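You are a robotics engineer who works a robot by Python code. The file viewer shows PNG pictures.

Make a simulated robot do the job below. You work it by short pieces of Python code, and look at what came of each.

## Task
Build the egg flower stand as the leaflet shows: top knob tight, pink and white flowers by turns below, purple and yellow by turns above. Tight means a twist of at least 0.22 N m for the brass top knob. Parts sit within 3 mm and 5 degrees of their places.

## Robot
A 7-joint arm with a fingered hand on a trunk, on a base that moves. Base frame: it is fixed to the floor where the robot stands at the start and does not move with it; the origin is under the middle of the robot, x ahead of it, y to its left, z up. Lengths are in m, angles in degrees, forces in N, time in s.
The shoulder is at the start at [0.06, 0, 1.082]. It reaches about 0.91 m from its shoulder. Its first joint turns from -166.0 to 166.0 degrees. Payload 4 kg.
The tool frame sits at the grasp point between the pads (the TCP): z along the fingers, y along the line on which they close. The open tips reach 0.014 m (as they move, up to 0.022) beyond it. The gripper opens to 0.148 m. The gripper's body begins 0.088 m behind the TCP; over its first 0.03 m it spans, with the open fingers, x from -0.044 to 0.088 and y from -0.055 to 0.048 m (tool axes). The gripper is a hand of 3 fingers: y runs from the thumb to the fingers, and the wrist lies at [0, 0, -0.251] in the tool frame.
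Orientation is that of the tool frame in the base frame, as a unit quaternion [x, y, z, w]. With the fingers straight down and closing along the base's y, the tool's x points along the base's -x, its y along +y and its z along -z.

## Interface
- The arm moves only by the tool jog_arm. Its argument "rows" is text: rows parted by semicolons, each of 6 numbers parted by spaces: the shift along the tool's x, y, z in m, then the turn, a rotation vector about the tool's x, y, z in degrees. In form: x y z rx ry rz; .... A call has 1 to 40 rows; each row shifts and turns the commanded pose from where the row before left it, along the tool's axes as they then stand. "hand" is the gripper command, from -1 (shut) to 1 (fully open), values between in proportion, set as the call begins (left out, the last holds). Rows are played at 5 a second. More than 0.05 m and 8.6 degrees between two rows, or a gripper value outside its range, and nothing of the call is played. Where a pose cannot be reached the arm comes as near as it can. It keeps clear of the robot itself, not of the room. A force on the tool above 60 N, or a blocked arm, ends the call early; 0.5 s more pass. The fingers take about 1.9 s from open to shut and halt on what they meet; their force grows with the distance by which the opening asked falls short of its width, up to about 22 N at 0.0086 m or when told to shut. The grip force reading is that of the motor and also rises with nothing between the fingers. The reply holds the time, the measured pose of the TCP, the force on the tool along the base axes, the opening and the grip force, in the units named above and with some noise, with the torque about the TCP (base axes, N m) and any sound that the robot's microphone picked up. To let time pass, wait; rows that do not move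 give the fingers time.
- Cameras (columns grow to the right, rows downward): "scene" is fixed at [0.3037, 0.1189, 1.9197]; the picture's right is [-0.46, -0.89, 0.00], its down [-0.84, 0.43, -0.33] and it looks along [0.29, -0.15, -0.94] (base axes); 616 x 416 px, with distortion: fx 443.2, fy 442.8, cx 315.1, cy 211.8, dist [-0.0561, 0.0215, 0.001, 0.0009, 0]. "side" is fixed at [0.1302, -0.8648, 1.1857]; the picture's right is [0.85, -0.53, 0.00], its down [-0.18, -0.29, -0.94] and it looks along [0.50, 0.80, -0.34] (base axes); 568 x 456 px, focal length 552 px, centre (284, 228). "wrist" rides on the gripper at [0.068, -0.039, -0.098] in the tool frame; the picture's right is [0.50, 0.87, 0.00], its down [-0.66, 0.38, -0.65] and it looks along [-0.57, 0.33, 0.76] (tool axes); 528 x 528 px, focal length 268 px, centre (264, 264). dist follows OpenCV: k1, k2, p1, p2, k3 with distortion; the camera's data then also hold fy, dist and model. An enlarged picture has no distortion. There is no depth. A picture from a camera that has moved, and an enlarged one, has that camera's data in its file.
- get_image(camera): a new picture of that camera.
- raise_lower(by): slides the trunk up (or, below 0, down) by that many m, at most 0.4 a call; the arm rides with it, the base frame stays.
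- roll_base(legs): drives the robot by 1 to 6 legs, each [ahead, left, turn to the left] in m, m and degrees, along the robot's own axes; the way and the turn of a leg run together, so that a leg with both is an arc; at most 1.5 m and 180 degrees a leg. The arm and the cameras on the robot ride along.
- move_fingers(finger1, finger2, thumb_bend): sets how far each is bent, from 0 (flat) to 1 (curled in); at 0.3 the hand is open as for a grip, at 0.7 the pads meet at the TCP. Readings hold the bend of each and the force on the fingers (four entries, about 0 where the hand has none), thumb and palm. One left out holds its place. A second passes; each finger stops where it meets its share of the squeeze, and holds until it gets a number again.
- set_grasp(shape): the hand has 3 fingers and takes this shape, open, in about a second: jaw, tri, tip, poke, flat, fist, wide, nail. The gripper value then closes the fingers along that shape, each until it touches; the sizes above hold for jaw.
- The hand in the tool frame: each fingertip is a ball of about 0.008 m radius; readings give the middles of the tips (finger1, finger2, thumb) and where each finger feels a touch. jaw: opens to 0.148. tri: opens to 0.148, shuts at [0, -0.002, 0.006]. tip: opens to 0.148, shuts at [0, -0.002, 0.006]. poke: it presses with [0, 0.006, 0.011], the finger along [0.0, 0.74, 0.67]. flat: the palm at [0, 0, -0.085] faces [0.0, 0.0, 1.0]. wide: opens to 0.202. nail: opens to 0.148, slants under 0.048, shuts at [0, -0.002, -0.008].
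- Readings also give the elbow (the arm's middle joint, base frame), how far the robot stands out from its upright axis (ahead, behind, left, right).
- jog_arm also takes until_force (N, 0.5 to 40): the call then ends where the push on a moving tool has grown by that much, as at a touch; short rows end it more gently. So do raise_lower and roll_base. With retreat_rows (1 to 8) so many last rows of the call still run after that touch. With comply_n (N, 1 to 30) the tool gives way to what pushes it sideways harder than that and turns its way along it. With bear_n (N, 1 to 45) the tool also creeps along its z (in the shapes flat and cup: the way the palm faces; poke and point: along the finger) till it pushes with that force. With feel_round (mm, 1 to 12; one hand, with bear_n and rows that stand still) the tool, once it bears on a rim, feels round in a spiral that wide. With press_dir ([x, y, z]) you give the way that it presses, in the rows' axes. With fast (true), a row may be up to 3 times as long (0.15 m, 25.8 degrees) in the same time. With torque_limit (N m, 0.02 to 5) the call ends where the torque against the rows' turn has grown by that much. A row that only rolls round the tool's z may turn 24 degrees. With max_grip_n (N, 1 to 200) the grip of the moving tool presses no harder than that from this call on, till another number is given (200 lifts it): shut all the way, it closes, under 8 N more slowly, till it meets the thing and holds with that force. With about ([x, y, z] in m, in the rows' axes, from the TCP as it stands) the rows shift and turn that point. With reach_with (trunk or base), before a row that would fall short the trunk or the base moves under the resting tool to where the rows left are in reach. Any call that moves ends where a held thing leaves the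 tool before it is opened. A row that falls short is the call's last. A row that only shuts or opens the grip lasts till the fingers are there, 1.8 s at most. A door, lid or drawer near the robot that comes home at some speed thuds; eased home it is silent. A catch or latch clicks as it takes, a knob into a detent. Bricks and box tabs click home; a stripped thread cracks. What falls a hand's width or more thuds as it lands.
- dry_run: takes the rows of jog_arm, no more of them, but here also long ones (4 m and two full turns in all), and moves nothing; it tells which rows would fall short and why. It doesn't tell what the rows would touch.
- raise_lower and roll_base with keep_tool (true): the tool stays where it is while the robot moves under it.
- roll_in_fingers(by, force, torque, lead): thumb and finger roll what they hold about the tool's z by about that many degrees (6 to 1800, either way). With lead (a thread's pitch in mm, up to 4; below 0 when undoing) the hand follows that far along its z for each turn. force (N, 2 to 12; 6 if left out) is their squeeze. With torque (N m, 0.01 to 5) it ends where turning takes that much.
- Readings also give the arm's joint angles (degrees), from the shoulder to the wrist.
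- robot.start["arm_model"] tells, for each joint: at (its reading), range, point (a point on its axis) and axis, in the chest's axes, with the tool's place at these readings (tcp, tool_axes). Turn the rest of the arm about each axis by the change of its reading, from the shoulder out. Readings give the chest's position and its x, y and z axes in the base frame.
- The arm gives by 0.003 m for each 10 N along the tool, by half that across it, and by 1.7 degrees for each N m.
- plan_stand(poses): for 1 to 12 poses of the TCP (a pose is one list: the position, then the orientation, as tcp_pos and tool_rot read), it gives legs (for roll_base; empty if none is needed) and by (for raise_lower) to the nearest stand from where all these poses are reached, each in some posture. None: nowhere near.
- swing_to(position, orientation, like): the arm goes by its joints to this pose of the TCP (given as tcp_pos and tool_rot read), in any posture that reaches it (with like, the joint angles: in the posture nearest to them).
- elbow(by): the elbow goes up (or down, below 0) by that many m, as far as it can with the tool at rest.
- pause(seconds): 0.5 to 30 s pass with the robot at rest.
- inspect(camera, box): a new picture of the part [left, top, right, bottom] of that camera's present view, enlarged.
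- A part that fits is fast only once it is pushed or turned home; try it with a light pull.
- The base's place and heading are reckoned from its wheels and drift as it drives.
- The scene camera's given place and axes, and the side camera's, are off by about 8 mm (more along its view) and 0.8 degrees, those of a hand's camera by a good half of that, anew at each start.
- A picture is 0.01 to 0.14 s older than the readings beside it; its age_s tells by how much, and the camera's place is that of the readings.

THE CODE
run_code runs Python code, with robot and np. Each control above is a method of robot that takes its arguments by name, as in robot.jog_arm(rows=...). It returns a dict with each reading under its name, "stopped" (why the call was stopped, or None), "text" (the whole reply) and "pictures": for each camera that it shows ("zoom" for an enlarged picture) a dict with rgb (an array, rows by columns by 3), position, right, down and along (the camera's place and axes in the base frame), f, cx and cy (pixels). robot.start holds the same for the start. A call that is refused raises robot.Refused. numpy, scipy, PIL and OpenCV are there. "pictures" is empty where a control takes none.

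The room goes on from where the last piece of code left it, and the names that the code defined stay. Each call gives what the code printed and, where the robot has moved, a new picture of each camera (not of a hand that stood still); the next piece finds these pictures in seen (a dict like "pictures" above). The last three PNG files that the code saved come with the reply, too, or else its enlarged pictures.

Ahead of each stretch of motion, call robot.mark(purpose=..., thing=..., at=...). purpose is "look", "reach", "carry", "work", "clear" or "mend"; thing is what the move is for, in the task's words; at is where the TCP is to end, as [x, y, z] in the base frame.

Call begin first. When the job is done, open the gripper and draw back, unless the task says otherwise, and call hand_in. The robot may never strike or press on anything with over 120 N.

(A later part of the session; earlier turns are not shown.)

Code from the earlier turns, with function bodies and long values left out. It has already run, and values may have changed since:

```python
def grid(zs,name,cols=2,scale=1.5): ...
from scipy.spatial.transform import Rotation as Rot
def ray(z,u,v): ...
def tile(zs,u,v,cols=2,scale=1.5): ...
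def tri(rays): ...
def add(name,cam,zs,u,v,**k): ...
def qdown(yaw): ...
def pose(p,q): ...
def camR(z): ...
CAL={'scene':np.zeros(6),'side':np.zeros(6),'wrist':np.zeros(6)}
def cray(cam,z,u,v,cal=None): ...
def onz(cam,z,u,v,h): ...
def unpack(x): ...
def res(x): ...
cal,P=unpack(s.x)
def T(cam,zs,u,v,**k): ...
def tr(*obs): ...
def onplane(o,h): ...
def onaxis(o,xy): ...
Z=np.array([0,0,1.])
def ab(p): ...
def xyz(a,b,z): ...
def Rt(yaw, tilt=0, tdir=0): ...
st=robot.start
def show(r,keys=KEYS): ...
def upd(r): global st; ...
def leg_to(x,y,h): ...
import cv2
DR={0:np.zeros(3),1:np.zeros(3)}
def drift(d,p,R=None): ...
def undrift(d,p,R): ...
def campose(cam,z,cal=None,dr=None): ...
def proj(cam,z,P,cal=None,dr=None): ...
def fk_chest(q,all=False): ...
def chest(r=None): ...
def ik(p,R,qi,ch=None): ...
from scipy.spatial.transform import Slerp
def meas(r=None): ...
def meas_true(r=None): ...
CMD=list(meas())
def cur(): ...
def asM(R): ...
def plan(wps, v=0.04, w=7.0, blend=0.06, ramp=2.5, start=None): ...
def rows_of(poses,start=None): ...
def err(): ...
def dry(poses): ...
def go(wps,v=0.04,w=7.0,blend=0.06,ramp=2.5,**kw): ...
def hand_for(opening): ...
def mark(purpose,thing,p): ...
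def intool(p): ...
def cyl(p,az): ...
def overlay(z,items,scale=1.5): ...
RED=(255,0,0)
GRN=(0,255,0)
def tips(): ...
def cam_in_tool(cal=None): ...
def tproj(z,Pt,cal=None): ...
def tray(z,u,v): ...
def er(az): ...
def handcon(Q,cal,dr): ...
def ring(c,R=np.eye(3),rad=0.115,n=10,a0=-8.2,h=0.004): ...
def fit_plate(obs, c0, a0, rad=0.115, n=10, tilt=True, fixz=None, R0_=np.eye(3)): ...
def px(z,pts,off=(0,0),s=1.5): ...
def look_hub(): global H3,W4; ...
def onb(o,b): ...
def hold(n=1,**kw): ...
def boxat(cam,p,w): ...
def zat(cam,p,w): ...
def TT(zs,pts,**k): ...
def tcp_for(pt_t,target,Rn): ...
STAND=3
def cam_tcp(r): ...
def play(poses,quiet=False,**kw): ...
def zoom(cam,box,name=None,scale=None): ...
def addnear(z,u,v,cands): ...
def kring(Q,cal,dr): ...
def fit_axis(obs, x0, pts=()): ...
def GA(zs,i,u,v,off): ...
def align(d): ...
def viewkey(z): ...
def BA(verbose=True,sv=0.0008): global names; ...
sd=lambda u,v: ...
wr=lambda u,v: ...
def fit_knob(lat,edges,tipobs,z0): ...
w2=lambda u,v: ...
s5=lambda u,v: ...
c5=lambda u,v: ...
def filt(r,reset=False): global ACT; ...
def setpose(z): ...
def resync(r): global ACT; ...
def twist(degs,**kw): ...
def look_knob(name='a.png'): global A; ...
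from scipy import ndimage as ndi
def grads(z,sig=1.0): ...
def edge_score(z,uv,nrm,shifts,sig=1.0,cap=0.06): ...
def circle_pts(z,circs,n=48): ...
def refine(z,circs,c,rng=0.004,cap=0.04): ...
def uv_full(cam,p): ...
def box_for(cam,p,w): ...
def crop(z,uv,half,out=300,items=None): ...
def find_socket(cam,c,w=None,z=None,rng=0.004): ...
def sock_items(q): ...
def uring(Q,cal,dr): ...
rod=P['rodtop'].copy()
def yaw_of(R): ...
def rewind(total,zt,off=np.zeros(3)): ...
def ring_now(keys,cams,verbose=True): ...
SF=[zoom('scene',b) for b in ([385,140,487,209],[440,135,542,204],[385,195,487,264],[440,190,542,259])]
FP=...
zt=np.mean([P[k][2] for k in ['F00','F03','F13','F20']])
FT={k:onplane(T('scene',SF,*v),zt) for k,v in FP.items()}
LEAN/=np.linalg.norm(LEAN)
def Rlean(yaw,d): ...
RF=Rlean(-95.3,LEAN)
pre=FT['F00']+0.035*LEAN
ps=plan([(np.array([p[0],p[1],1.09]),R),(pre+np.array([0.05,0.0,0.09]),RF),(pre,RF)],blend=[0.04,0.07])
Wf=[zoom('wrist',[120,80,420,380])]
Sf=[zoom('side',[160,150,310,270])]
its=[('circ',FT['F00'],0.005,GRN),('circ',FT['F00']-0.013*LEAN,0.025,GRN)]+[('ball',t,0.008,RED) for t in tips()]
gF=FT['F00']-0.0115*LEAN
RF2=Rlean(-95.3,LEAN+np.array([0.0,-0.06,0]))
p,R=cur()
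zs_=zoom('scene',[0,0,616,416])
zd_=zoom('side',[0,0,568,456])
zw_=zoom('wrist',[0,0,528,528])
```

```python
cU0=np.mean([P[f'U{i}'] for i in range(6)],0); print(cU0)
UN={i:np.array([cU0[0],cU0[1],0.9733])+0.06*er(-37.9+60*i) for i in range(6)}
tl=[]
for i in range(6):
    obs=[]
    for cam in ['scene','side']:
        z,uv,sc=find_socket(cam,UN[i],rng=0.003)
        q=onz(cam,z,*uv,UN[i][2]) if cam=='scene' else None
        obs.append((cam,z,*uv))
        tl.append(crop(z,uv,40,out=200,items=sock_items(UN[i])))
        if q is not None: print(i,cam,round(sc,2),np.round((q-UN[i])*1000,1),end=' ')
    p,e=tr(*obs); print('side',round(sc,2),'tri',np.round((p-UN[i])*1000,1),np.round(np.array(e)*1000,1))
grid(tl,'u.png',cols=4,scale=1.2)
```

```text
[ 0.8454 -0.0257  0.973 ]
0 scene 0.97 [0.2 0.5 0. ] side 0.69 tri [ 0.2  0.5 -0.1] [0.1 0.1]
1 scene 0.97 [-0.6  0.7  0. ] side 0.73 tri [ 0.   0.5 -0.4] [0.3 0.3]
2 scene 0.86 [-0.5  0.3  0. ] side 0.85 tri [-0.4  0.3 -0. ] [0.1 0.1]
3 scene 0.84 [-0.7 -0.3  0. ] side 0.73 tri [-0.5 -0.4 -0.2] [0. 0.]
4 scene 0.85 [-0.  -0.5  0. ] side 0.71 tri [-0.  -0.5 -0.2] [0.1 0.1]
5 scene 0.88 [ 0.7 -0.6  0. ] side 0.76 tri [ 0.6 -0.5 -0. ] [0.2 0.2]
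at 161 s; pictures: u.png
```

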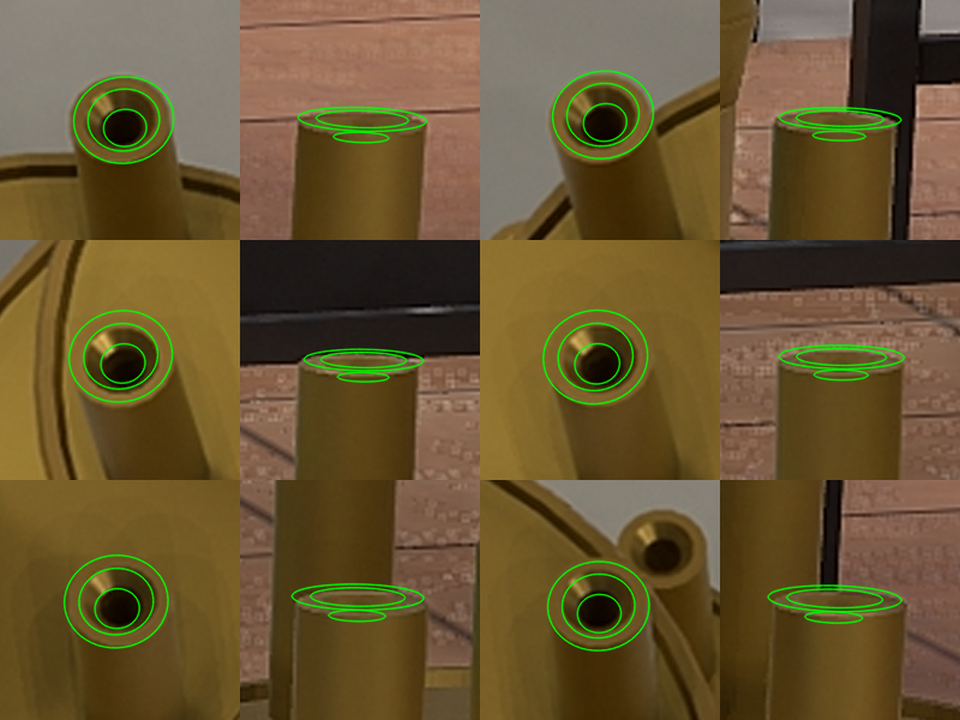

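```python
SOCK={f'U{i}':np.array([0.8453,-0.0257,0.9732])+0.06*er(-37.3+60*i) for i in range(6)}
SOCK.update({f'K{i}':np.array(P[f'K{i}']) for i in range(10)})
RF2=Rlean(-95.3,LEAN+np.array([0,-0.06,0]))
mark('reach','yellow flower',gF)
ps=plan([(gF,RF2)],v=0.012,w=2,ramp=1.5); dry(ps)
r=play(ps,until_force=2.5,max_grip_n=5)
print(cur()[0]-gF, [np.round(t-FT['F00'],4) for t in tips()])
zw=zoom('wrist',[114,114,414,414]); zd=zoom('side',box_for('side',gF,130))
grid([zw,zd],'g.png',cols=2,scale=1.2)
```

```text
6 rows: every row is in reach
fingertips at the last pose, as now bent (base frame): [[0.452, -0.212, 0.903], [0.445, -0.276, 0.9], [0.393, -0.238, 0.904]]
stopped: None | time: 163.2 | tcp_pos: [0.4297, -0.2428, 0.9075] | tool_rot: [0.742, 0.67, 0.011, -0.032] | ft_force: [0.5, -0.1, 0.0] | wrist_torque: [-0.04, 0.03, -0.02] | opening: 0.0595 | finger_force: 0.1 | bend: [0.54, 0.54, 0.54] | finger forces: [0.1, 0.1, 0.0, 0.0, 0.1, 0.0] | joint angles: [26.0, 22.7, -39.2, 145.5, 33.3, 23.9, -109.6]
   track err mm/deg [-0.02  2.17 -0.51] [ 0.17 -0.23 -0.26] {"joints allow a turn about the tool's z of": [320.0, -160.0]}
[-0.      0.0016 -0.0004] [array([ 0.0206,  0.0317, -0.0169]), array([ 0.0152, -0.0318, -0.0199]), array([-0.0371,  0.0057, -0.017 ])]
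at 163 s; pictures: scene, wrist, side, g.png
```

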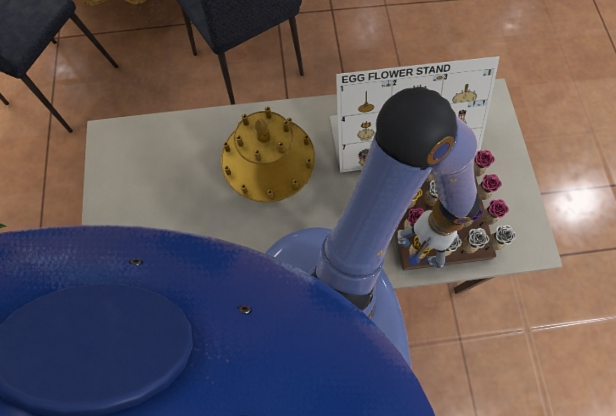

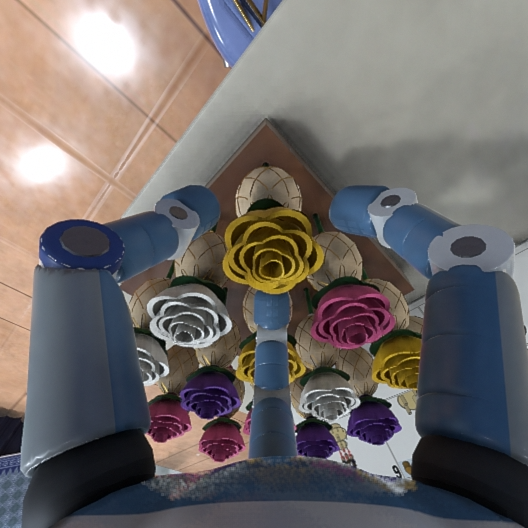

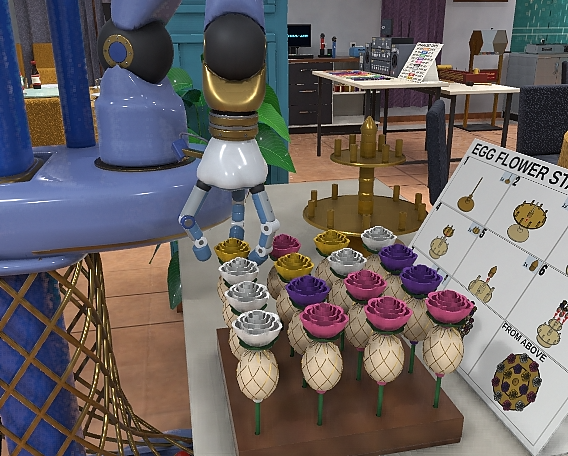

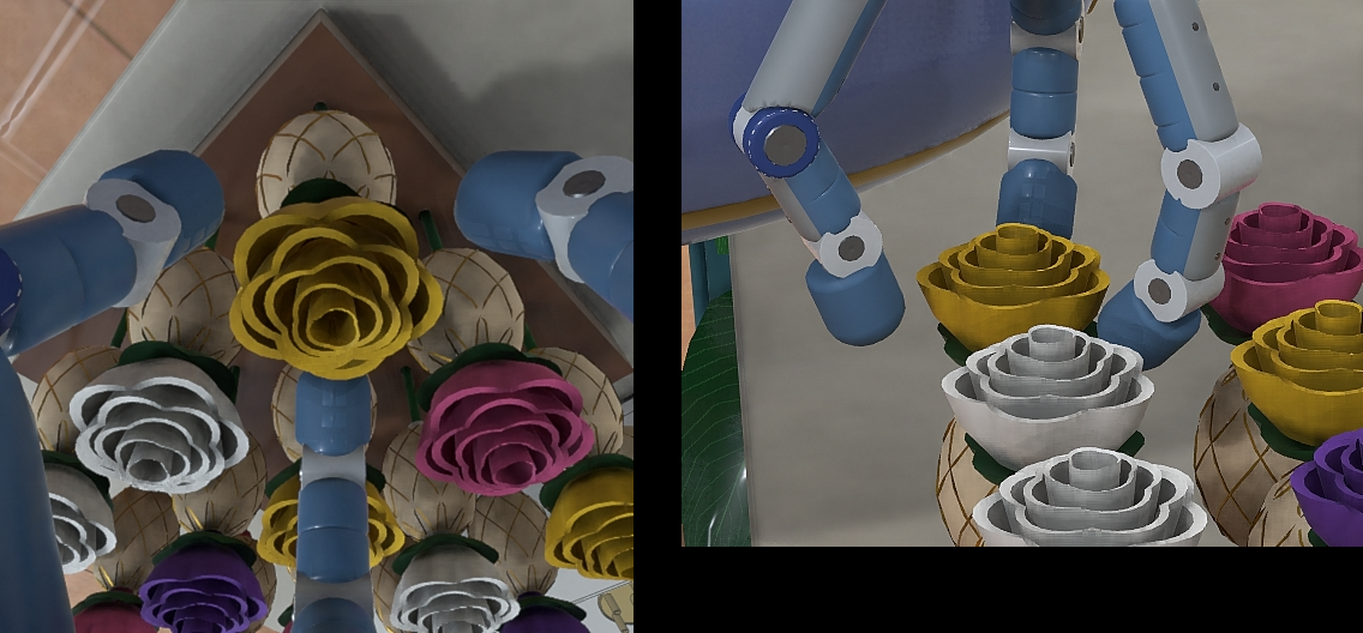

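```python
r=hold(2,hand=hand_for(0.02),max_grip_n=5)
print(r['text'])
zw=zoom('wrist',[114,114,414,414]); zd=zoom('side',box_for('side',gF,130))
grid([zw,zd],'g.png',cols=2,scale=1.2)
```

```text
stopped: None | time: 164.4 | tcp_pos: [0.4296, -0.243, 0.9072] | tool_rot: [0.742, 0.67, 0.01, -0.032] | ft_force: [-0.1, 0.3, -0.5] | wrist_torque: [-0.02, 0.0, 0.0] | opening: 0.0421 | finger_force: 5.2 | bend: [0.6, 0.58, 0.59] | finger forces: [3.1, 4.6, 0.0, 0.0, 3.8, 0.0] | joint angles: [26.1, 22.7, -39.1, 145.5, 33.3, 23.8, -109.7]
   track err mm/deg [-0.09  0.35 -0.4 ] [ 0.06 -0.13 -0.18] {'mean force': [-0.13, 0.03, 0.43], "joints allow a turn about the tool's z of": [320.0, -160.0]}
time: 164.4
tcp_pos: [0.4296, -0.243, 0.9072]
tool_rot: [0.742, 0.67, 0.01, -0.032]
ft_force: [-0.1, 0.3, -0.5]
mean force: [-0.13, 0.03, 0.43]
wrist_torque: [-0.02, 0.0, 0.0]
opening: 0.0421
finger_force: 5.2
shape: tip
bend: [0.6, 0.58, 0.59]
finger forces: [3.1, 4.6, 0.0, 0.0, 3.8, 0.0]
fingertips: [[0.0243, 0.0135, 0.0052], [-0.0264, 0.0153, 0.0058], [0.0001, -0.027, 0.0055]]
touch: [[0.0185, 0.0115, 0.004], [-0.0204, 0.0108, 0.0048], [-0.0014, -0.022, 0.0036]]
joint angles: [26.1, 22.7, -39.1, 145.5, 33.3, 23.8, -109.7]
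elbow: [0.4918, -0.1249, 1.4535]
joints allow a turn about the tool's z of: [320.0, -160.0]
trunk travel left (down, up): [-0.586, 0.004]
robot x, y, heading: [0.3477, 0.0266, -20.3]
stands out: [0.262, 0.33, 0.313, 0.306]
chest position: [0.3482, 0.0262, 1.1493]
chest axes: [[0.9366, -0.3505, 0.0], [0.3505, 0.9366, 0.0], [0.0, 0.0, 1.0]]
at 164 s; pictures: scene, wrist, side, g.png
```

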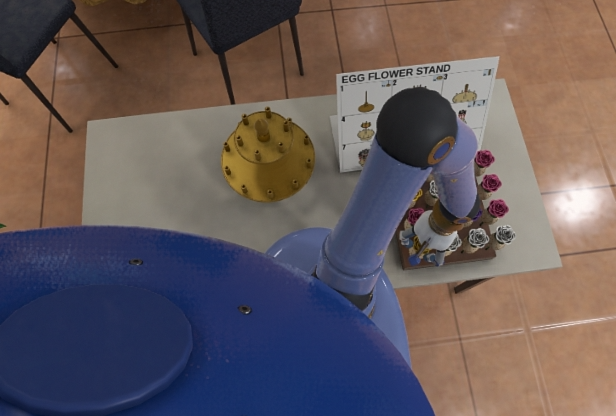

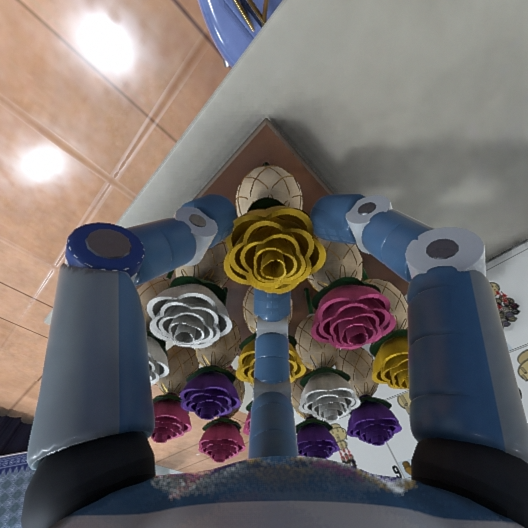

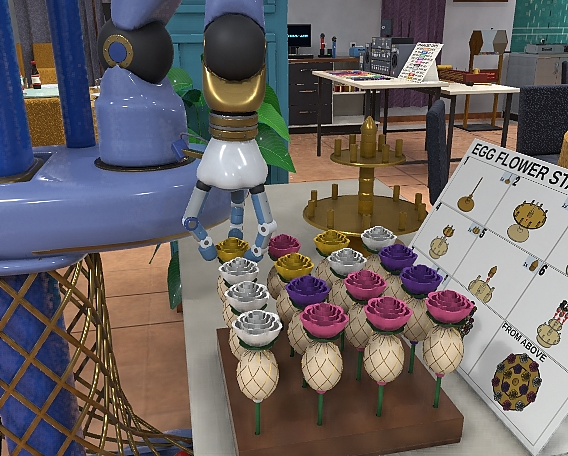

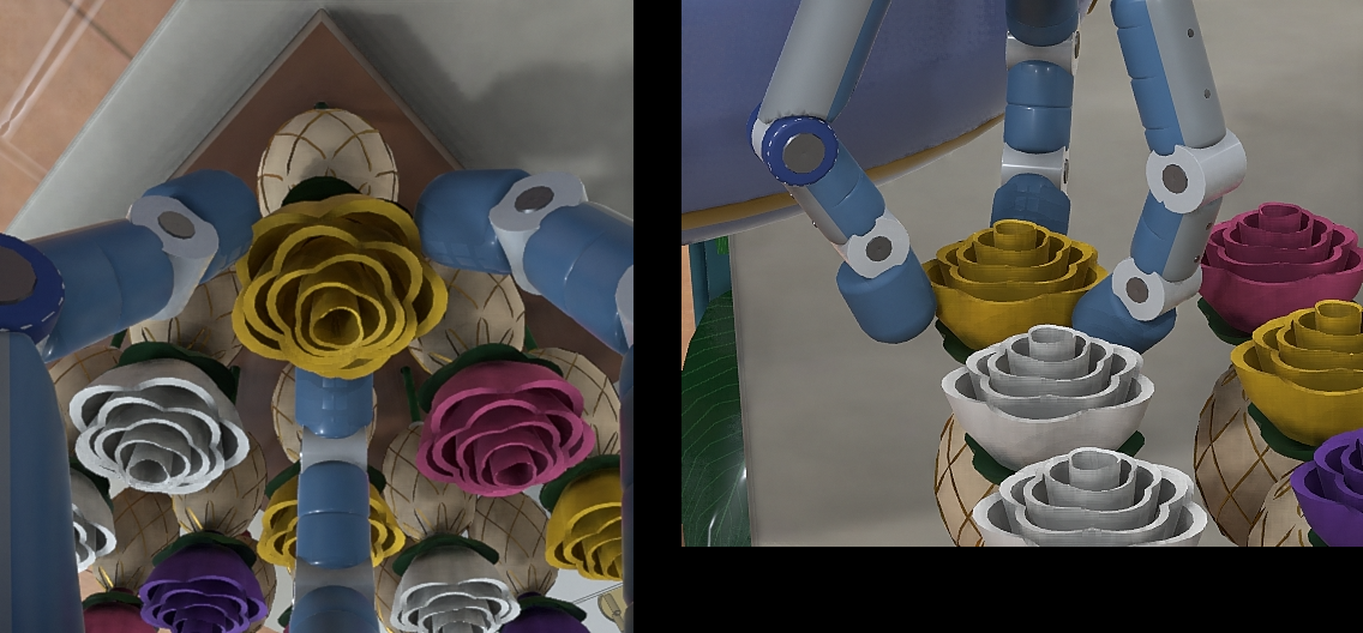

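```python
from scipy.spatial import cKDTree
from matplotlib.path import Path as _MP
```

```text
Traceback (most recent call last):
  File "code77", line 2, in <module>
    from matplotlib.path import Path as _MP
ModuleNotFoundError: No module named 'matplotlib'
at 164 s; pictures: none, as the robot has not moved
```

```python
def hand_spheres(o):
    rho=0.0367+(o-0.0595)*0.47; S=[]
    for az,k in ((30,0),(150,0),(-90,1)):
        e=er(az)
        J=[(rho+0.0025,0.0045,0.0095),(rho+(0.0177,0.013)[k],-0.013,0.0105),(0.059+(rho-0.0313)*0.55,-0.046,0.012),(0.036,-0.100,0.012)]
        for a,b in zip(J[:-1],J[1:]):
            for t in np.linspace(0,1,7):
                r_,z_,w_=np.array(a)*(1-t)+np.array(b)*t; S.append([*(e*r_+Z*z_),w_])
    for z_,r_ in ((-0.096,0.048),(-0.11,0.048),(-0.125,0.046),(-0.14,0.04),(-0.16,0.04),(-0.18,0.042),(-0.2,0.045),(-0.22,0.048),(-0.24,0.05)):
        for az in range(0,360,15): S.append([*(er(az)*(r_-0.01)+Z*z_),0.01])
    for t in (1,0.8,0.6): S.append([0.068*t,-0.039*t,-0.106,0.02])
    return np.array(S)
PROF=np.array([(0,0),(0.005,0),(0.012,0.003),(0.019,0.007),(0.026,0.013),(0.021,0.025),(0.021,0.0275),(0.008,0.034),(0.006,0.040),(0.016,0.052),(0.0216,0.0715),(0.016,0.092),(0.005,0.1015),(0.0025,0.106),(0.0025,0.172),(0,0.172)])
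def _sdf(prof):
    g=0.0005; im=np.zeros((1400,600),np.uint8)
    cv2.fillPoly(im,[np.round(np.stack([prof[:,0]/g,(prof[:,1]+0.3)/g],1)).astype(np.int32)],1)
    return (ndi.distance_transform_edt(1-im)-ndi.distance_transform_edt(im))*g
SDF=_sdf(PROF)
def flower_d(pts,top,up):
    q=pts-top; h=-(q@up); r_=np.linalg.norm(q+np.outer(h,up),axis=1)
    return ndi.map_coordinates(SDF,[(h+0.3)/0.0005,r_/0.0005],order=1,mode='nearest')
def clear(p,R,o,others,extra=None,det=False):
    S=hand_spheres(o)
    if extra is not None: S=np.vstack([S,extra])
    W=p+S[:,:3]@R.T; best=(1,None,None)
    for n,(top,up) in others.items():
        d=flower_d(W,top,up)-S[:,3]; i=np.argmin(d)
        if d[i]<best[0]: best=(d[i],n,i)
    return best if det else best[0]
p,R=cur(); S=hand_spheres(0.0421)
zd=zoom('side',box_for('side',p+0.09*Z,260))
grid([overlay(zd,[('ball',p+R@s[:3],s[3],(0,255,0)) for s in S[::2]],scale=1.5),{'rgb':cv2.resize(zd['rgb'],None,fx=1.5,fy=1.5)}],'m.png',cols=2,scale=1)
```

```text
at 164 s; pictures: m.png
```

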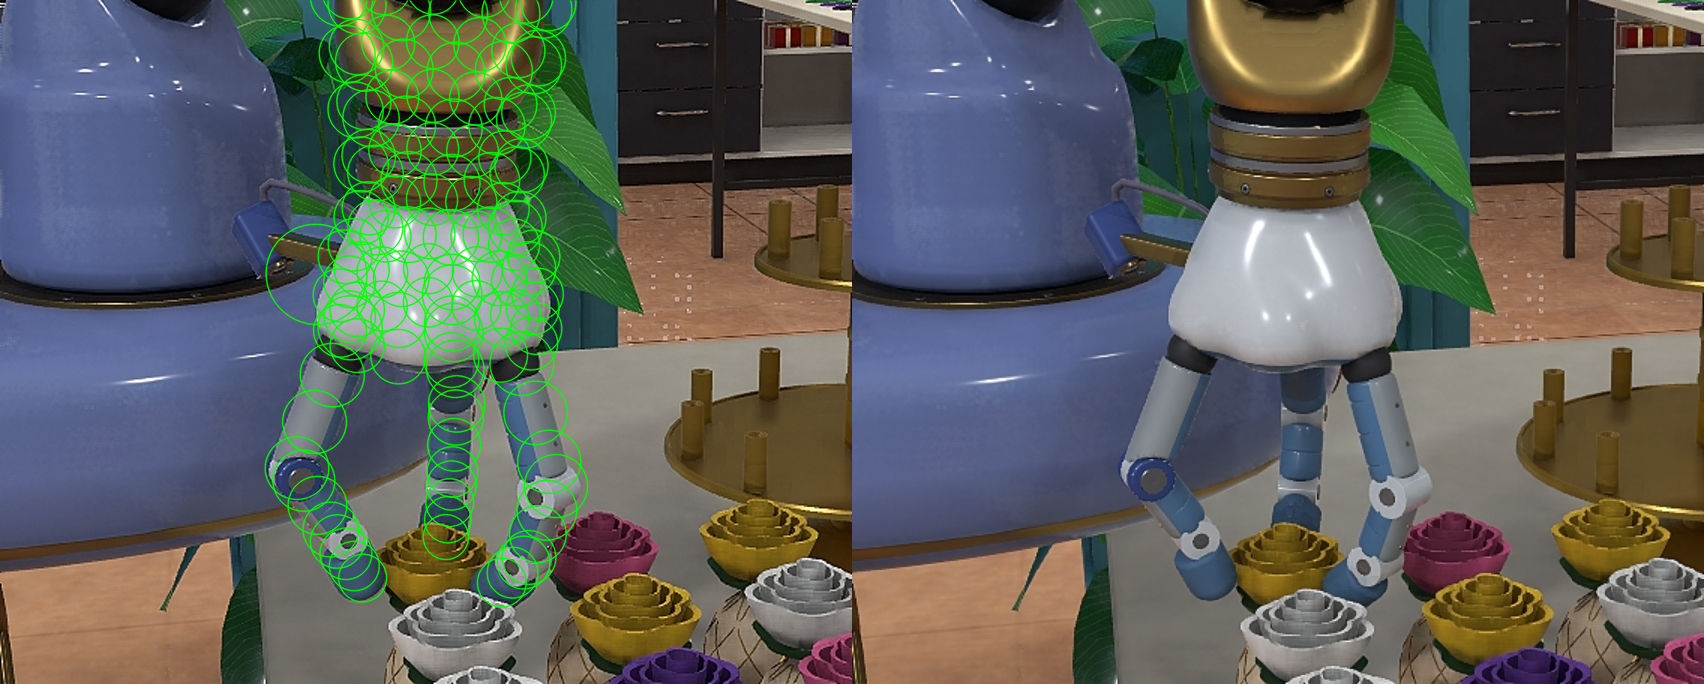

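```python
_hs=hand_spheres
def hand_spheres(o): return np.vstack([_hs(o),[[0.076,-0.044,-0.112,0.015],[0.072,-0.041,-0.128,0.012]]])
FL=0.179
p,R=cur(); HELD=dict(top=R.T@(FT['F00']-p),tip=R.T@(FT['F00']-FL*LEAN-p))
def held_up(R): d=R@(HELD['top']-HELD['tip']); return d/np.linalg.norm(d)
def upright(R,yaw=None):
    R1=align(held_up(R))@R
    return R1 if yaw is None else Rot.from_euler('z',(yaw-yaw_of(R1)+180)%360-180,degrees=True).as_matrix()@R1
print(yaw_of(R),HELD)
Rn=upright(R,-72); tgt=tcp_for(HELD['tip'],SOCK['U1']+0.010*Z,Rn)
W=[(p+0.21*LEAN,R),(tgt+np.array([-0.03,-0.016,0.012]),Rn),(tgt,Rn)]
ps=plan(W,v=0.04,w=7,blend=[0.07,0.03],ramp=4); dry(ps); print(tgt,yaw_of(Rn))
for q,Q in ps:
    q,Q=drift(DR[STAND],q,Q); t=q+Q@HELD['tip']; print(np.round(ab(t),3),round(t[2],3),round(np.linalg.norm((t-rod)[:2]),3))
```

```text
-95.34766732376906 {'top': array([-0.0011,  0.0002, -0.0123]), 'tip': array([-0.012 ,  0.0009,  0.1664])}
22 rows: every row is in reach
fingertips at the last pose, as now bent (base frame): [[0.907, 0.024, 1.146], [0.923, -0.023, 1.142], [0.874, -0.011, 1.144]]
[ 0.8998 -0.0008  1.15  ] -72.00000000000001
[ 0.484 -0.083] 0.746 0.474
[ 0.485 -0.083] 0.76 0.474
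[ 0.486 -0.082] 0.785 0.473
[ 0.487 -0.082] 0.82 0.472
[ 0.488 -0.082] 0.859 0.471
[ 0.49 -0.08] 0.899 0.468
[ 0.501 -0.068] 0.934 0.452
[ 0.525 -0.043] 0.954 0.417
[ 0.552 -0.014] 0.959 0.378
[0.579 0.016] 0.962 0.338
[0.605 0.045] 0.966 0.298
[0.632 0.075] 0.97 0.258
[0.659 0.104] 0.973 0.218
[0.686 0.134] 0.977 0.178
[0.713 0.163] 0.98 0.138
[0.74  0.193] 0.984 0.099
[0.766 0.222] 0.988 0.059
[0.793 0.252] 0.991 0.019
[0.817 0.278] 0.993 0.017
[0.833 0.296] 0.99 0.041
[0.842 0.307] 0.985 0.055
[0.846 0.31 ] 0.983 0.06
at 164 s; pictures: scene, wrist, side
```

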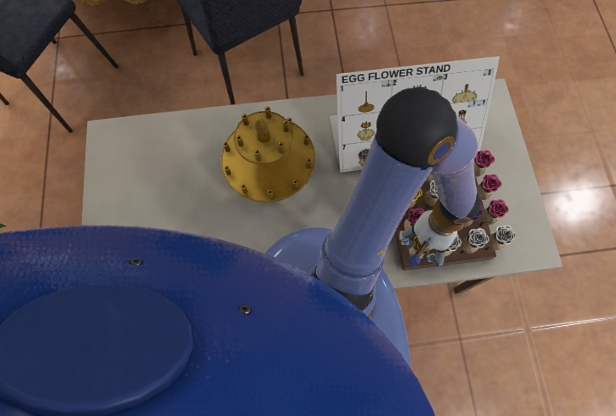

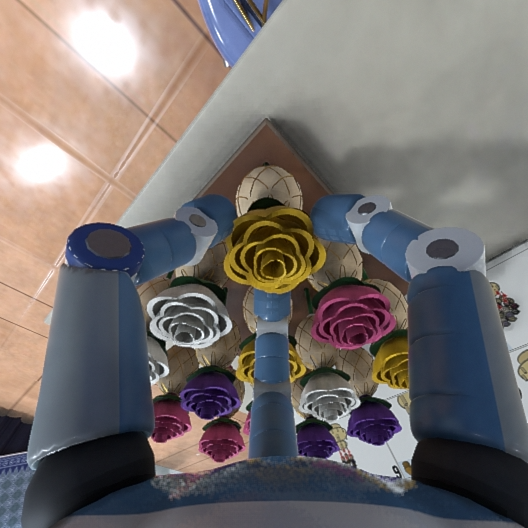

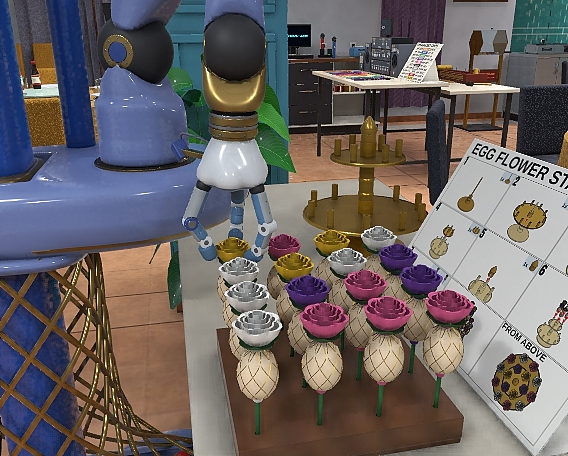

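```python
c1,e1=tr(('scene',zs_,336,78.5),('side',zd_,475,139)); print('leaflet top left',ab(c1),c1[2],e1)
c2=onz('scene',zs_,503,60,c1[2]); print('top right',ab(c2)); c3=onz('scene',zs_,341,174,0.742); print('bottom left',ab(c3))
LEAF=dict(o=c3,u=(c1-c3),v=(c2-c1))
def leaf_d(pts):
    o,u,v=LEAF['o'],LEAF['u'],LEAF['v']; q=pts-o
    s=np.clip(q@u/(u@u),0,1); t=np.clip(q@v/(v@v),0,1)
    return np.linalg.norm(q-np.outer(s,u)-np.outer(t,v),axis=1)-0.004
STP=np.array([(0,1.021),(0.008,1.018),(0.017,1.0),(0.017,0.97),(0.02,0.94),(0.075,0.942),(0.075,0.934),(0.018,0.93),(0.018,0.824),(0.13,0.824),(0.13,0.814),(0.02,0.81),(0.02,0.76),(0.08,0.75),(0.08,0.74),(0,0.74)])
SDS=_sdf(np.stack([STP[:,0],1.021-STP[:,1]],1))
def stand_d(pts,skip=None):
    r_=np.linalg.norm((pts-rod)[:,:2],axis=1); d=ndi.map_coordinates(SDS,[(1.021-pts[:,2]+0.3)/0.0005,r_/0.0005],order=1,mode='nearest')
    for n,s in SOCK.items():
        if n==skip: continue
        dr=np.linalg.norm((pts-s)[:,:2],axis=1)-0.007; dz=np.maximum(pts[:,2]-s[2],s[2]-0.036-pts[:,2])
        d=np.minimum(d,np.where((dr>0)&(dz>0),np.hypot(dr,dz),np.maximum(dr,dz)))
    return d
OTH={n:(np.array(v),LEAN) for n,v in FT.items()}
def held_spheres(H=None):
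    H=H or HELD; d=H['tip']-H['top']; L=np.linalg.norm(d); d=d/L
    S=[[*(H['top']+d*h),w] for h,w in ((0.06,0.0185),(0.0715,0.0216),(0.083,0.0185),(0.045,0.009),(0.098,0.007))]+[[*(H['top']+d*h),0.0025] for h in np.linspace(0.105,L-0.0025,12)]
    e1=np.cross(d,[1,0,0]); e1/=np.linalg.norm(e1); e2=np.cross(d,e1)
    for a in np.radians(np.arange(0,360,15)):
        for h,w in ((0.0145,0.023),(0.025,0.018)): S.append([*(H['top']+d*h+w*(np.cos(a)*e1+np.sin(a)*e2)),0.003])
    return np.array(S)
def gap(p,R,o,held=None,skip=(),sock=None):
    S=hand_spheres(o); nh=len(S)
    if held is not None: S=np.vstack([S,held])
    W=p+S[:,:3]@R.T; best=(1,'','')
    Ds=[(n,flower_d(W,*v)) for n,v in OTH.items() if n not in skip and np.linalg.norm((v[0]-p)[:2])<0.22]+[('stand',stand_d(W,sock)),('leaflet',leaf_d(W))]
    for n,d in Ds:
        d=d-S[:,3]; i=np.argmin(d)
        if d[i]<best[0]: best=(float(d[i]),n,('held' if i>=nh else 'finger%d'%(i//21+1) if i<63 else 'palm' if i<nh-5 else 'camera'))
    return best
def check(ps,o,held=None,skip=(),sock=None,start=None,verbose=False):
    prev=start or (CMD[0],CMD[1]); out=[]
    for k,(q,Q) in enumerate(ps):
        sl=Slerp([0,1],Rot.from_matrix([prev[1],Q])); n=max(1,int(np.linalg.norm(q-prev[0])/0.008))
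        g=min(gap(*drift(DR[STAND],prev[0]+(q-prev[0])*t,sl(t).as_matrix()),o,held,skip,sock) for t in np.arange(1,n+1)/n)
        out.append(g); prev=(q,Q)
    print('gaps mm:',' '.join(f'{g[0]*1000:.0f}' for g in out),'| least',[(k,round(g[0]*1000,1),g[1],g[2]) for k,g in sorted(enumerate(out),key=lambda x:x[1][0])[:3]])
    return min(out)
del OTH['F00']
W=[(p+0.25*LEAN,R),(tgt+0.068*Z,Rn),(tgt,Rn)]
ps=plan(W,v=0.04,w=7,blend=[0.10,0.035],ramp=4); dry(ps); check(ps,0.042,held_spheres(),sock='U1')
```

```text
leaflet top left [0.9183 0.0747] 1.0048579903835964 [np.float64(0.0010430754585905692), np.float64(0.0010430754585905025)]
top right [ 0.927  -0.3646]
bottom left [0.7708 0.065 ]
24 rows: every row is in reach
fingertips at the last pose, as now bent (base frame): [[0.907, 0.025, 1.146], [0.923, -0.023, 1.142], [0.874, -0.011, 1.144]]
gaps mm: 13 18 23 20 27 39 38 51 71 90 111 135 156 146 112 82 65 43 24 24 40 41 40 40 | least [(0, 13.0, 'F10', 'finger2'), (1, 18.0, 'F10', 'finger2'), (3, 20.1, 'F10', 'held')]
at 164 s; pictures: scene, wrist, side
```

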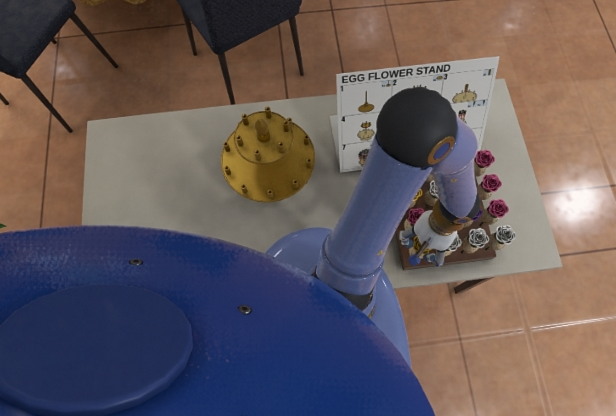

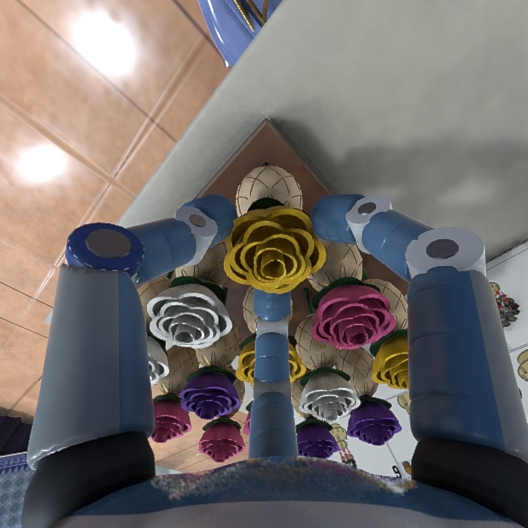

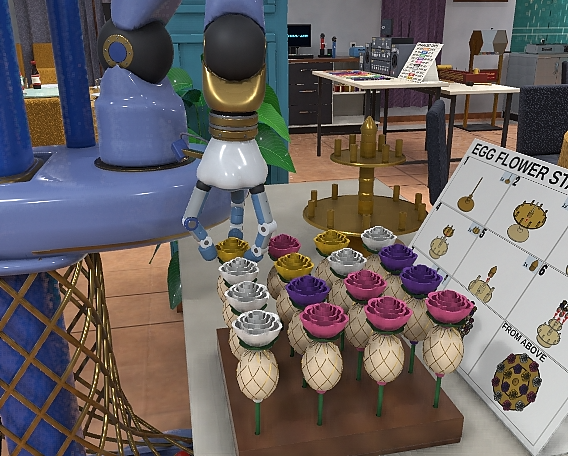

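```python
mark('carry','yellow flower',tgt-0.04*Z)
r=play(ps); print(r['fingertips'],r.get('touch'))
p,R=cur(); t=p+R@HELD['tip']; print(p-tgt,t-SOCK['U1'])
zw=zoom('wrist',box_for('wrist',t,88)); zd=zoom('side',box_for('side',t,95)); zd2=zoom('side',box_for('side',t+0.09*Z,170)); zs=zoom('scene',box_for('scene',t+0.05*Z,140))
it=sock_items(SOCK['U1'])+[('line',[p+R@HELD['top'],t],(255,0,0))]
grid([overlay(z,it,1) for z in (zw,zd,zd2,zs)],'g.png',cols=2,scale=1.3)
```

```text
stopped: None | time: 169.5 | tcp_pos: [0.9012, -0.0014, 1.1501] | tool_rot: [0.591, 0.806, 0.017, -0.027] | ft_force: [-0.1, 0.6, -0.3] | wrist_torque: [-0.01, 0.02, 0.03] | opening: 0.0419 | finger_force: 5.1 | bend: [0.6, 0.59, 0.59] | finger forces: [2.4, 4.9, 0.0, 0.0, 4.4, 0.1] | joint angles: [-23.0, 25.9, -7.4, 77.2, 6.6, 78.7, -23.1]
   track err mm/deg [ 1.17  0.24 -0.26] [ 0.11  0.1  -0.27] {"joints allow a turn about the tool's z of": [230.0, -160.0]}
[[0.0243, 0.0135, 0.0052], [-0.0264, 0.0144, 0.0053], [0.0002, -0.0286, 0.0047]] [[0.0187, 0.0101, 0.0038], [-0.0205, 0.0106, 0.0046], [-0.0011, -0.0224, 0.0045]]
[ 0.0009  0.0002 -0.0002] [0.0008 0.0003 0.0098]
at 170 s; pictures: scene, wrist, side, g.png
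```

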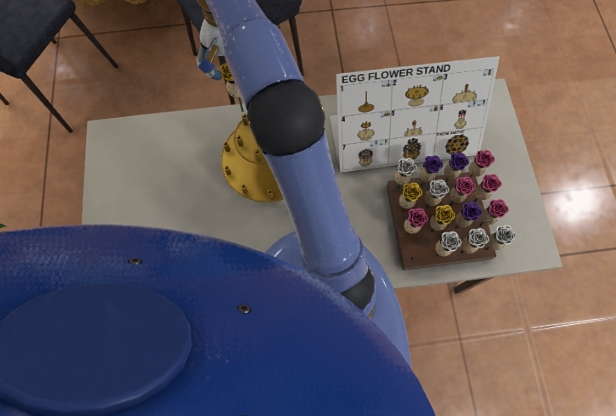

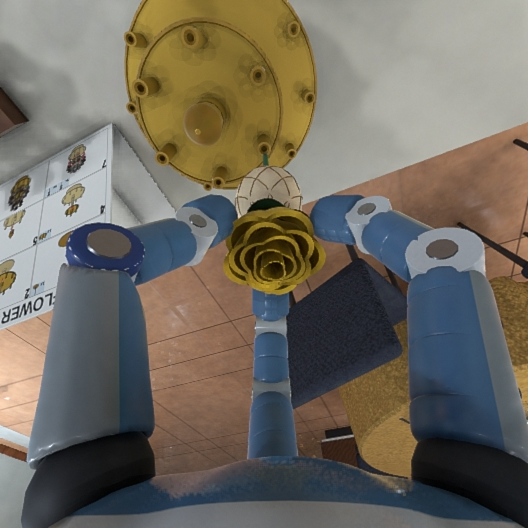

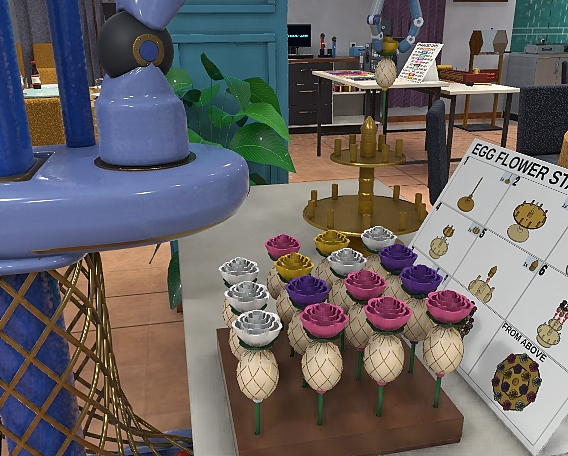

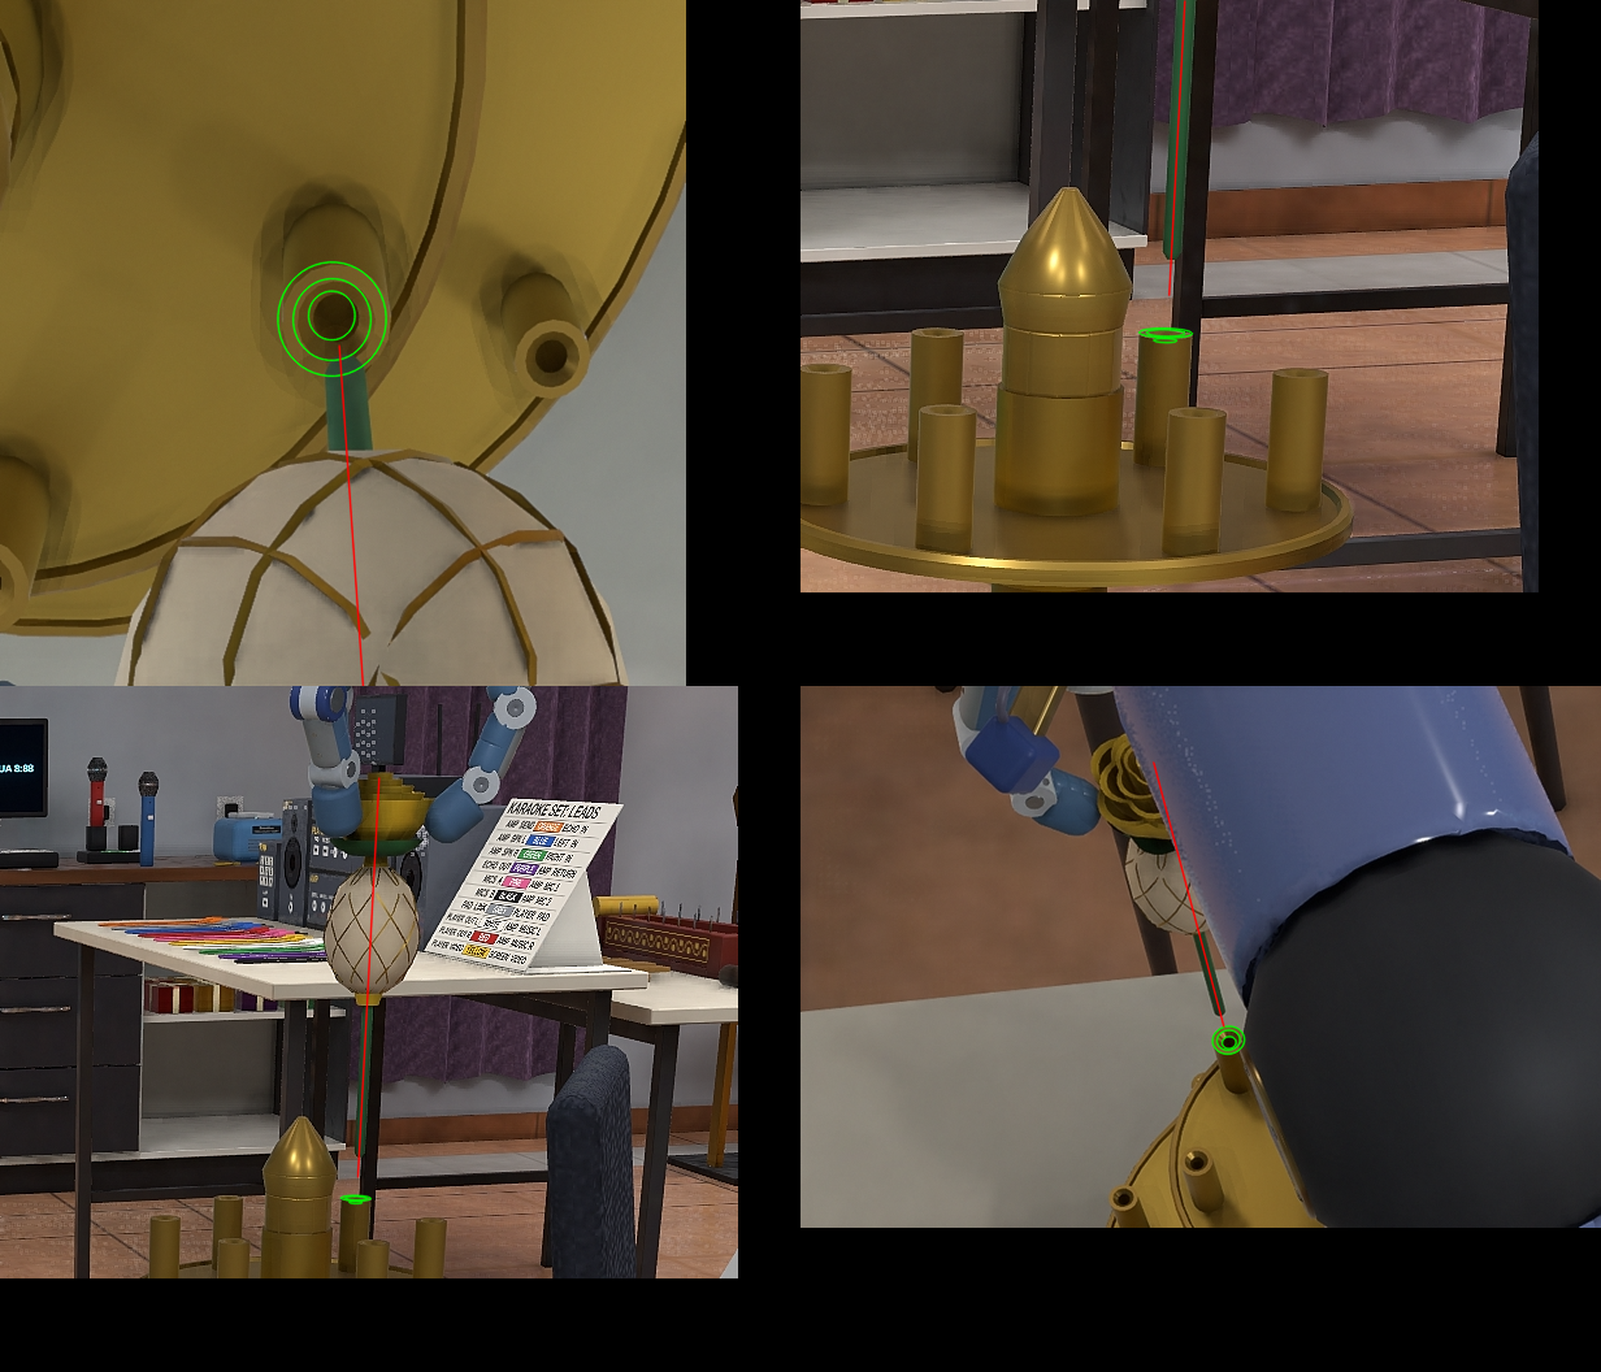

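```python
def find_tip(z,top,tip,lat=0.008):
    cam=z['cam']; o,Rc=campose(cam,z); up=(top-tip)/np.linalg.norm(top-tip)
    im=cv2.GaussianBlur(z['rgb'].astype(np.float32),(0,0),1.0); g=(im[...,1]-im[...,0])/(im[...,1]+im[...,0]+8)
    m=(g>0.13)&(im[...,1]>im[...,2]*1.12)&(im[...,1]>22)
    a=proj(cam,z,tip); b=proj(cam,z,tip+0.03*up); e=(a-b)/np.linalg.norm(a-b); n=np.array([-e[1],e[0]]); k=z['f']/((tip-o)@Rc[:,2]); rp=0.0023*k
    yy,xx=np.mgrid[:m.shape[0],:m.shape[1]]; s=(xx+.5-a[0])*e[0]+(yy+.5-a[1])*e[1]; t=(xx+.5-a[0])*n[0]+(yy+.5-a[1])*n[1]
    m&=(np.abs(t)<lat*k+rp)&(s>-np.linalg.norm(a-proj(cam,z,tip+0.055*up))-rp)&(s<0.012*k+rp)
    m=ndi.binary_opening(m,iterations=max(1,int(rp/3))); lab,N=ndi.label(m)
    if N==0: return None
    m=lab==1+np.argmax(ndi.sum(m,lab,range(1,N+1)))
    if m.sum()<2*rp*rp: return None
    s_,t_=s[m],t[m]; se=np.sort(s_)[-max(2,int(rp/3))]+0.5; v=abs((tip-o)@up)/np.linalg.norm(tip-o)
    sel=(s_>se-rp*v-1.5*rp)&(s_<se-rp*v*0.6); tc=t_[sel].mean()
    return a+e*(se-rp*v)+n*tc, (t_[sel].max()-t_[sel].min()+1)/k
def aim(name,L=None,cams=('wrist','side','scene'),pic=True):
    p,R=cur(); top=p+R@HELD['top']; tip=p+R@HELD['tip']; S=SOCK[name]; out={}; tl=[]; L=L or FL
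    for cam in cams:
        z,uv,sc=find_socket(cam,S,z=zoom(cam,box_for(cam,(S+tip)/2,{'wrist':88,'scene':102,'side':95}[cam])),rng=0.003 if cam=='wrist' else 0.001)
        f=find_tip(z,top,tip); out[cam]=(z,uv,sc,f); it=sock_items(S)
        if cam=='wrist':
            Sw=onz(cam,z,*uv,S[2]); out['Sw']=Sw; it=sock_items(Sw); print('socket by wrist',np.round((Sw-S)*1000,1),'score',round(sc,2))
        if f is not None:
            o,d=cray(cam,z,*f[0])
            if cam=='side':
                q=o+d*((tip-o)[:2]@d[:2])/(d[:2]@d[:2]); n=np.array([d[1],-d[0],0]); n/=np.linalg.norm(n)
                print('side: tip right of socket %.1f'%((q-S)@n*1000),'above %.1f'%((q-S)[2]*1000),'L %.4f'%np.linalg.norm(q-top),'width %.1f'%(f[1]*1000),'n',np.round(n,2))
            else:
                b=d@(o-top); q=o+d*(-b+np.sqrt(b*b-(o-top)@(o-top)+L*L)) if cam=='wrist' else o+d*(-d@(o-top)+np.sqrt((d@(o-top))**2-(o-top)@(o-top)+L*L))
                print(cam+': tip - socket',np.round((q-(out['Sw'] if cam=='wrist' else S))*1000,1),'width %.1f'%(f[1]*1000))
            out['tip_'+cam]=q; it=it+[('circ',q,0.0023,(255,60,60))]
        else: print(cam,'no tip')
        tl.append(crop(z,proj(cam,z,(S+tip)/2),{'wrist':110,'scene':70,'side':70}[cam],out=360,items=it))
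    if pic: grid(tl,'a.png',cols=3,scale=1)
    return out
FL=0.169; d=HELD['tip']-HELD['top']; HELD['tip']=HELD['top']+d/np.linalg.norm(d)*FL
A=aim('U1')
print(tr(*[(c,A[c][0],*A[c][3][0]) for c in ('wrist','side','scene')]),SOCK['U1'])
```

```text
socket by wrist [0.6 0.2 0. ] score 0.84
wrist: tip - socket [ 1.2 -0.1 19.8] width 4.7
side: tip right of socket 0.8 above 19.9 L 0.1689 width 4.8 n [ 0.74 -0.67  0.  ]
scene: tip - socket [ 2.7 -0.2 19.8] width 4.3
(array([ 0.9024, -0.0024,  0.9934]), [np.float64(5.6536328790268776e-05), np.float64(0.0005775158887213499), np.float64(0.0006142920969957791)]) [ 0.9007 -0.0025  0.9732]
at 170 s; pictures: a.png
```

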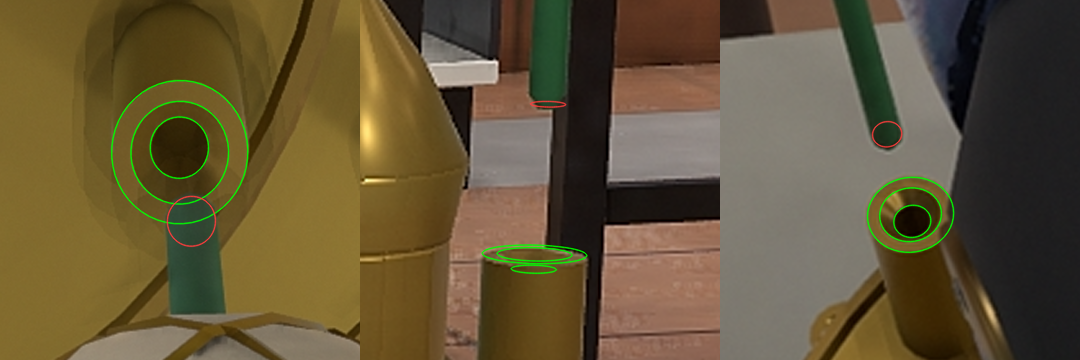

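```python
def line_rows(pts,steps,R):
    # pts: true-frame points after the present one; steps: row length for each leg
    out=[]; a=cur()[0]
    for b,s in zip(pts,steps):
        n=max(1,int(np.ceil(np.linalg.norm(b-a)/s-1e-6))); out+=[undrift(DR[STAND],a+(b-a)*t,R) for t in np.arange(1,n+1)/n]; a=b
    return out
p,R=cur(); e=A['tip_wrist']-A['Sw']; p0=p-e   # TCP with the tip at the mouth of the socket
ps=line_rows([p0+0.008*Z,p0-0.022*Z,p0-0.040*Z],[0.005,0.005,0.002],R)
r=play(ps,until_force=2.5); print(r['text'].split('\n')[0:3],r.get('touch'))
print('depth',(p0-cur()[0])*1000)
zd=zoom('side',box_for('side',SOCK['U1']+0.06*Z,170)); zw=zoom('wrist',[164,120,364,320]); grid([zd,zw],'g.png',cols=2,scale=1.2)
```

```text
stopped: stopped in row 17: the force on the tool changed by as much as was asked; the commanded pose now lies on the row's line, as far along as the tool got | time: 173.4 | tcp_pos: [0.9001, -0.002, 1.0971] | tool_rot: [0.591, 0.806, 0.017, -0.027] | ft_force: [0.4, 0.3, 0.1] | wrist_torque: [-0.03, 0.02, -0.03] | opening: 0.0421 | finger_force: 5.0 | bend: [0.6, 0.59, 0.59] | finger forces: [2.6, 4.4, 0.0, 0.0, 4.4, 0.0] | joint angles: [-22.8, 27.6, -6.9, 84.3, 6.8, 70.0, -23.8]
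   track err mm/deg [ 0.7  -0.59  6.2 ] [ 0.08  0.07 -0.18] {"joints allow a turn about the tool's z of": [230.0, -160.0], 'stopped in row 17': "the force on the tool changed by as much as was asked; the commanded pose now lies on the row's line, as far along as the tool got"}
['time: 173.4', 'tcp_pos: [0.9001, -0.002, 1.0971]', 'tool_rot: [0.591, 0.806, 0.017, -0.027]'] [[0.0194, 0.0105, 0.0048], [-0.021, 0.0105, 0.0041], [-0.0005, -0.0219, 0.0038]]
depth [-0.7054  0.5889 33.8042]
at 173 s; pictures: scene, wrist, side, g.png
```

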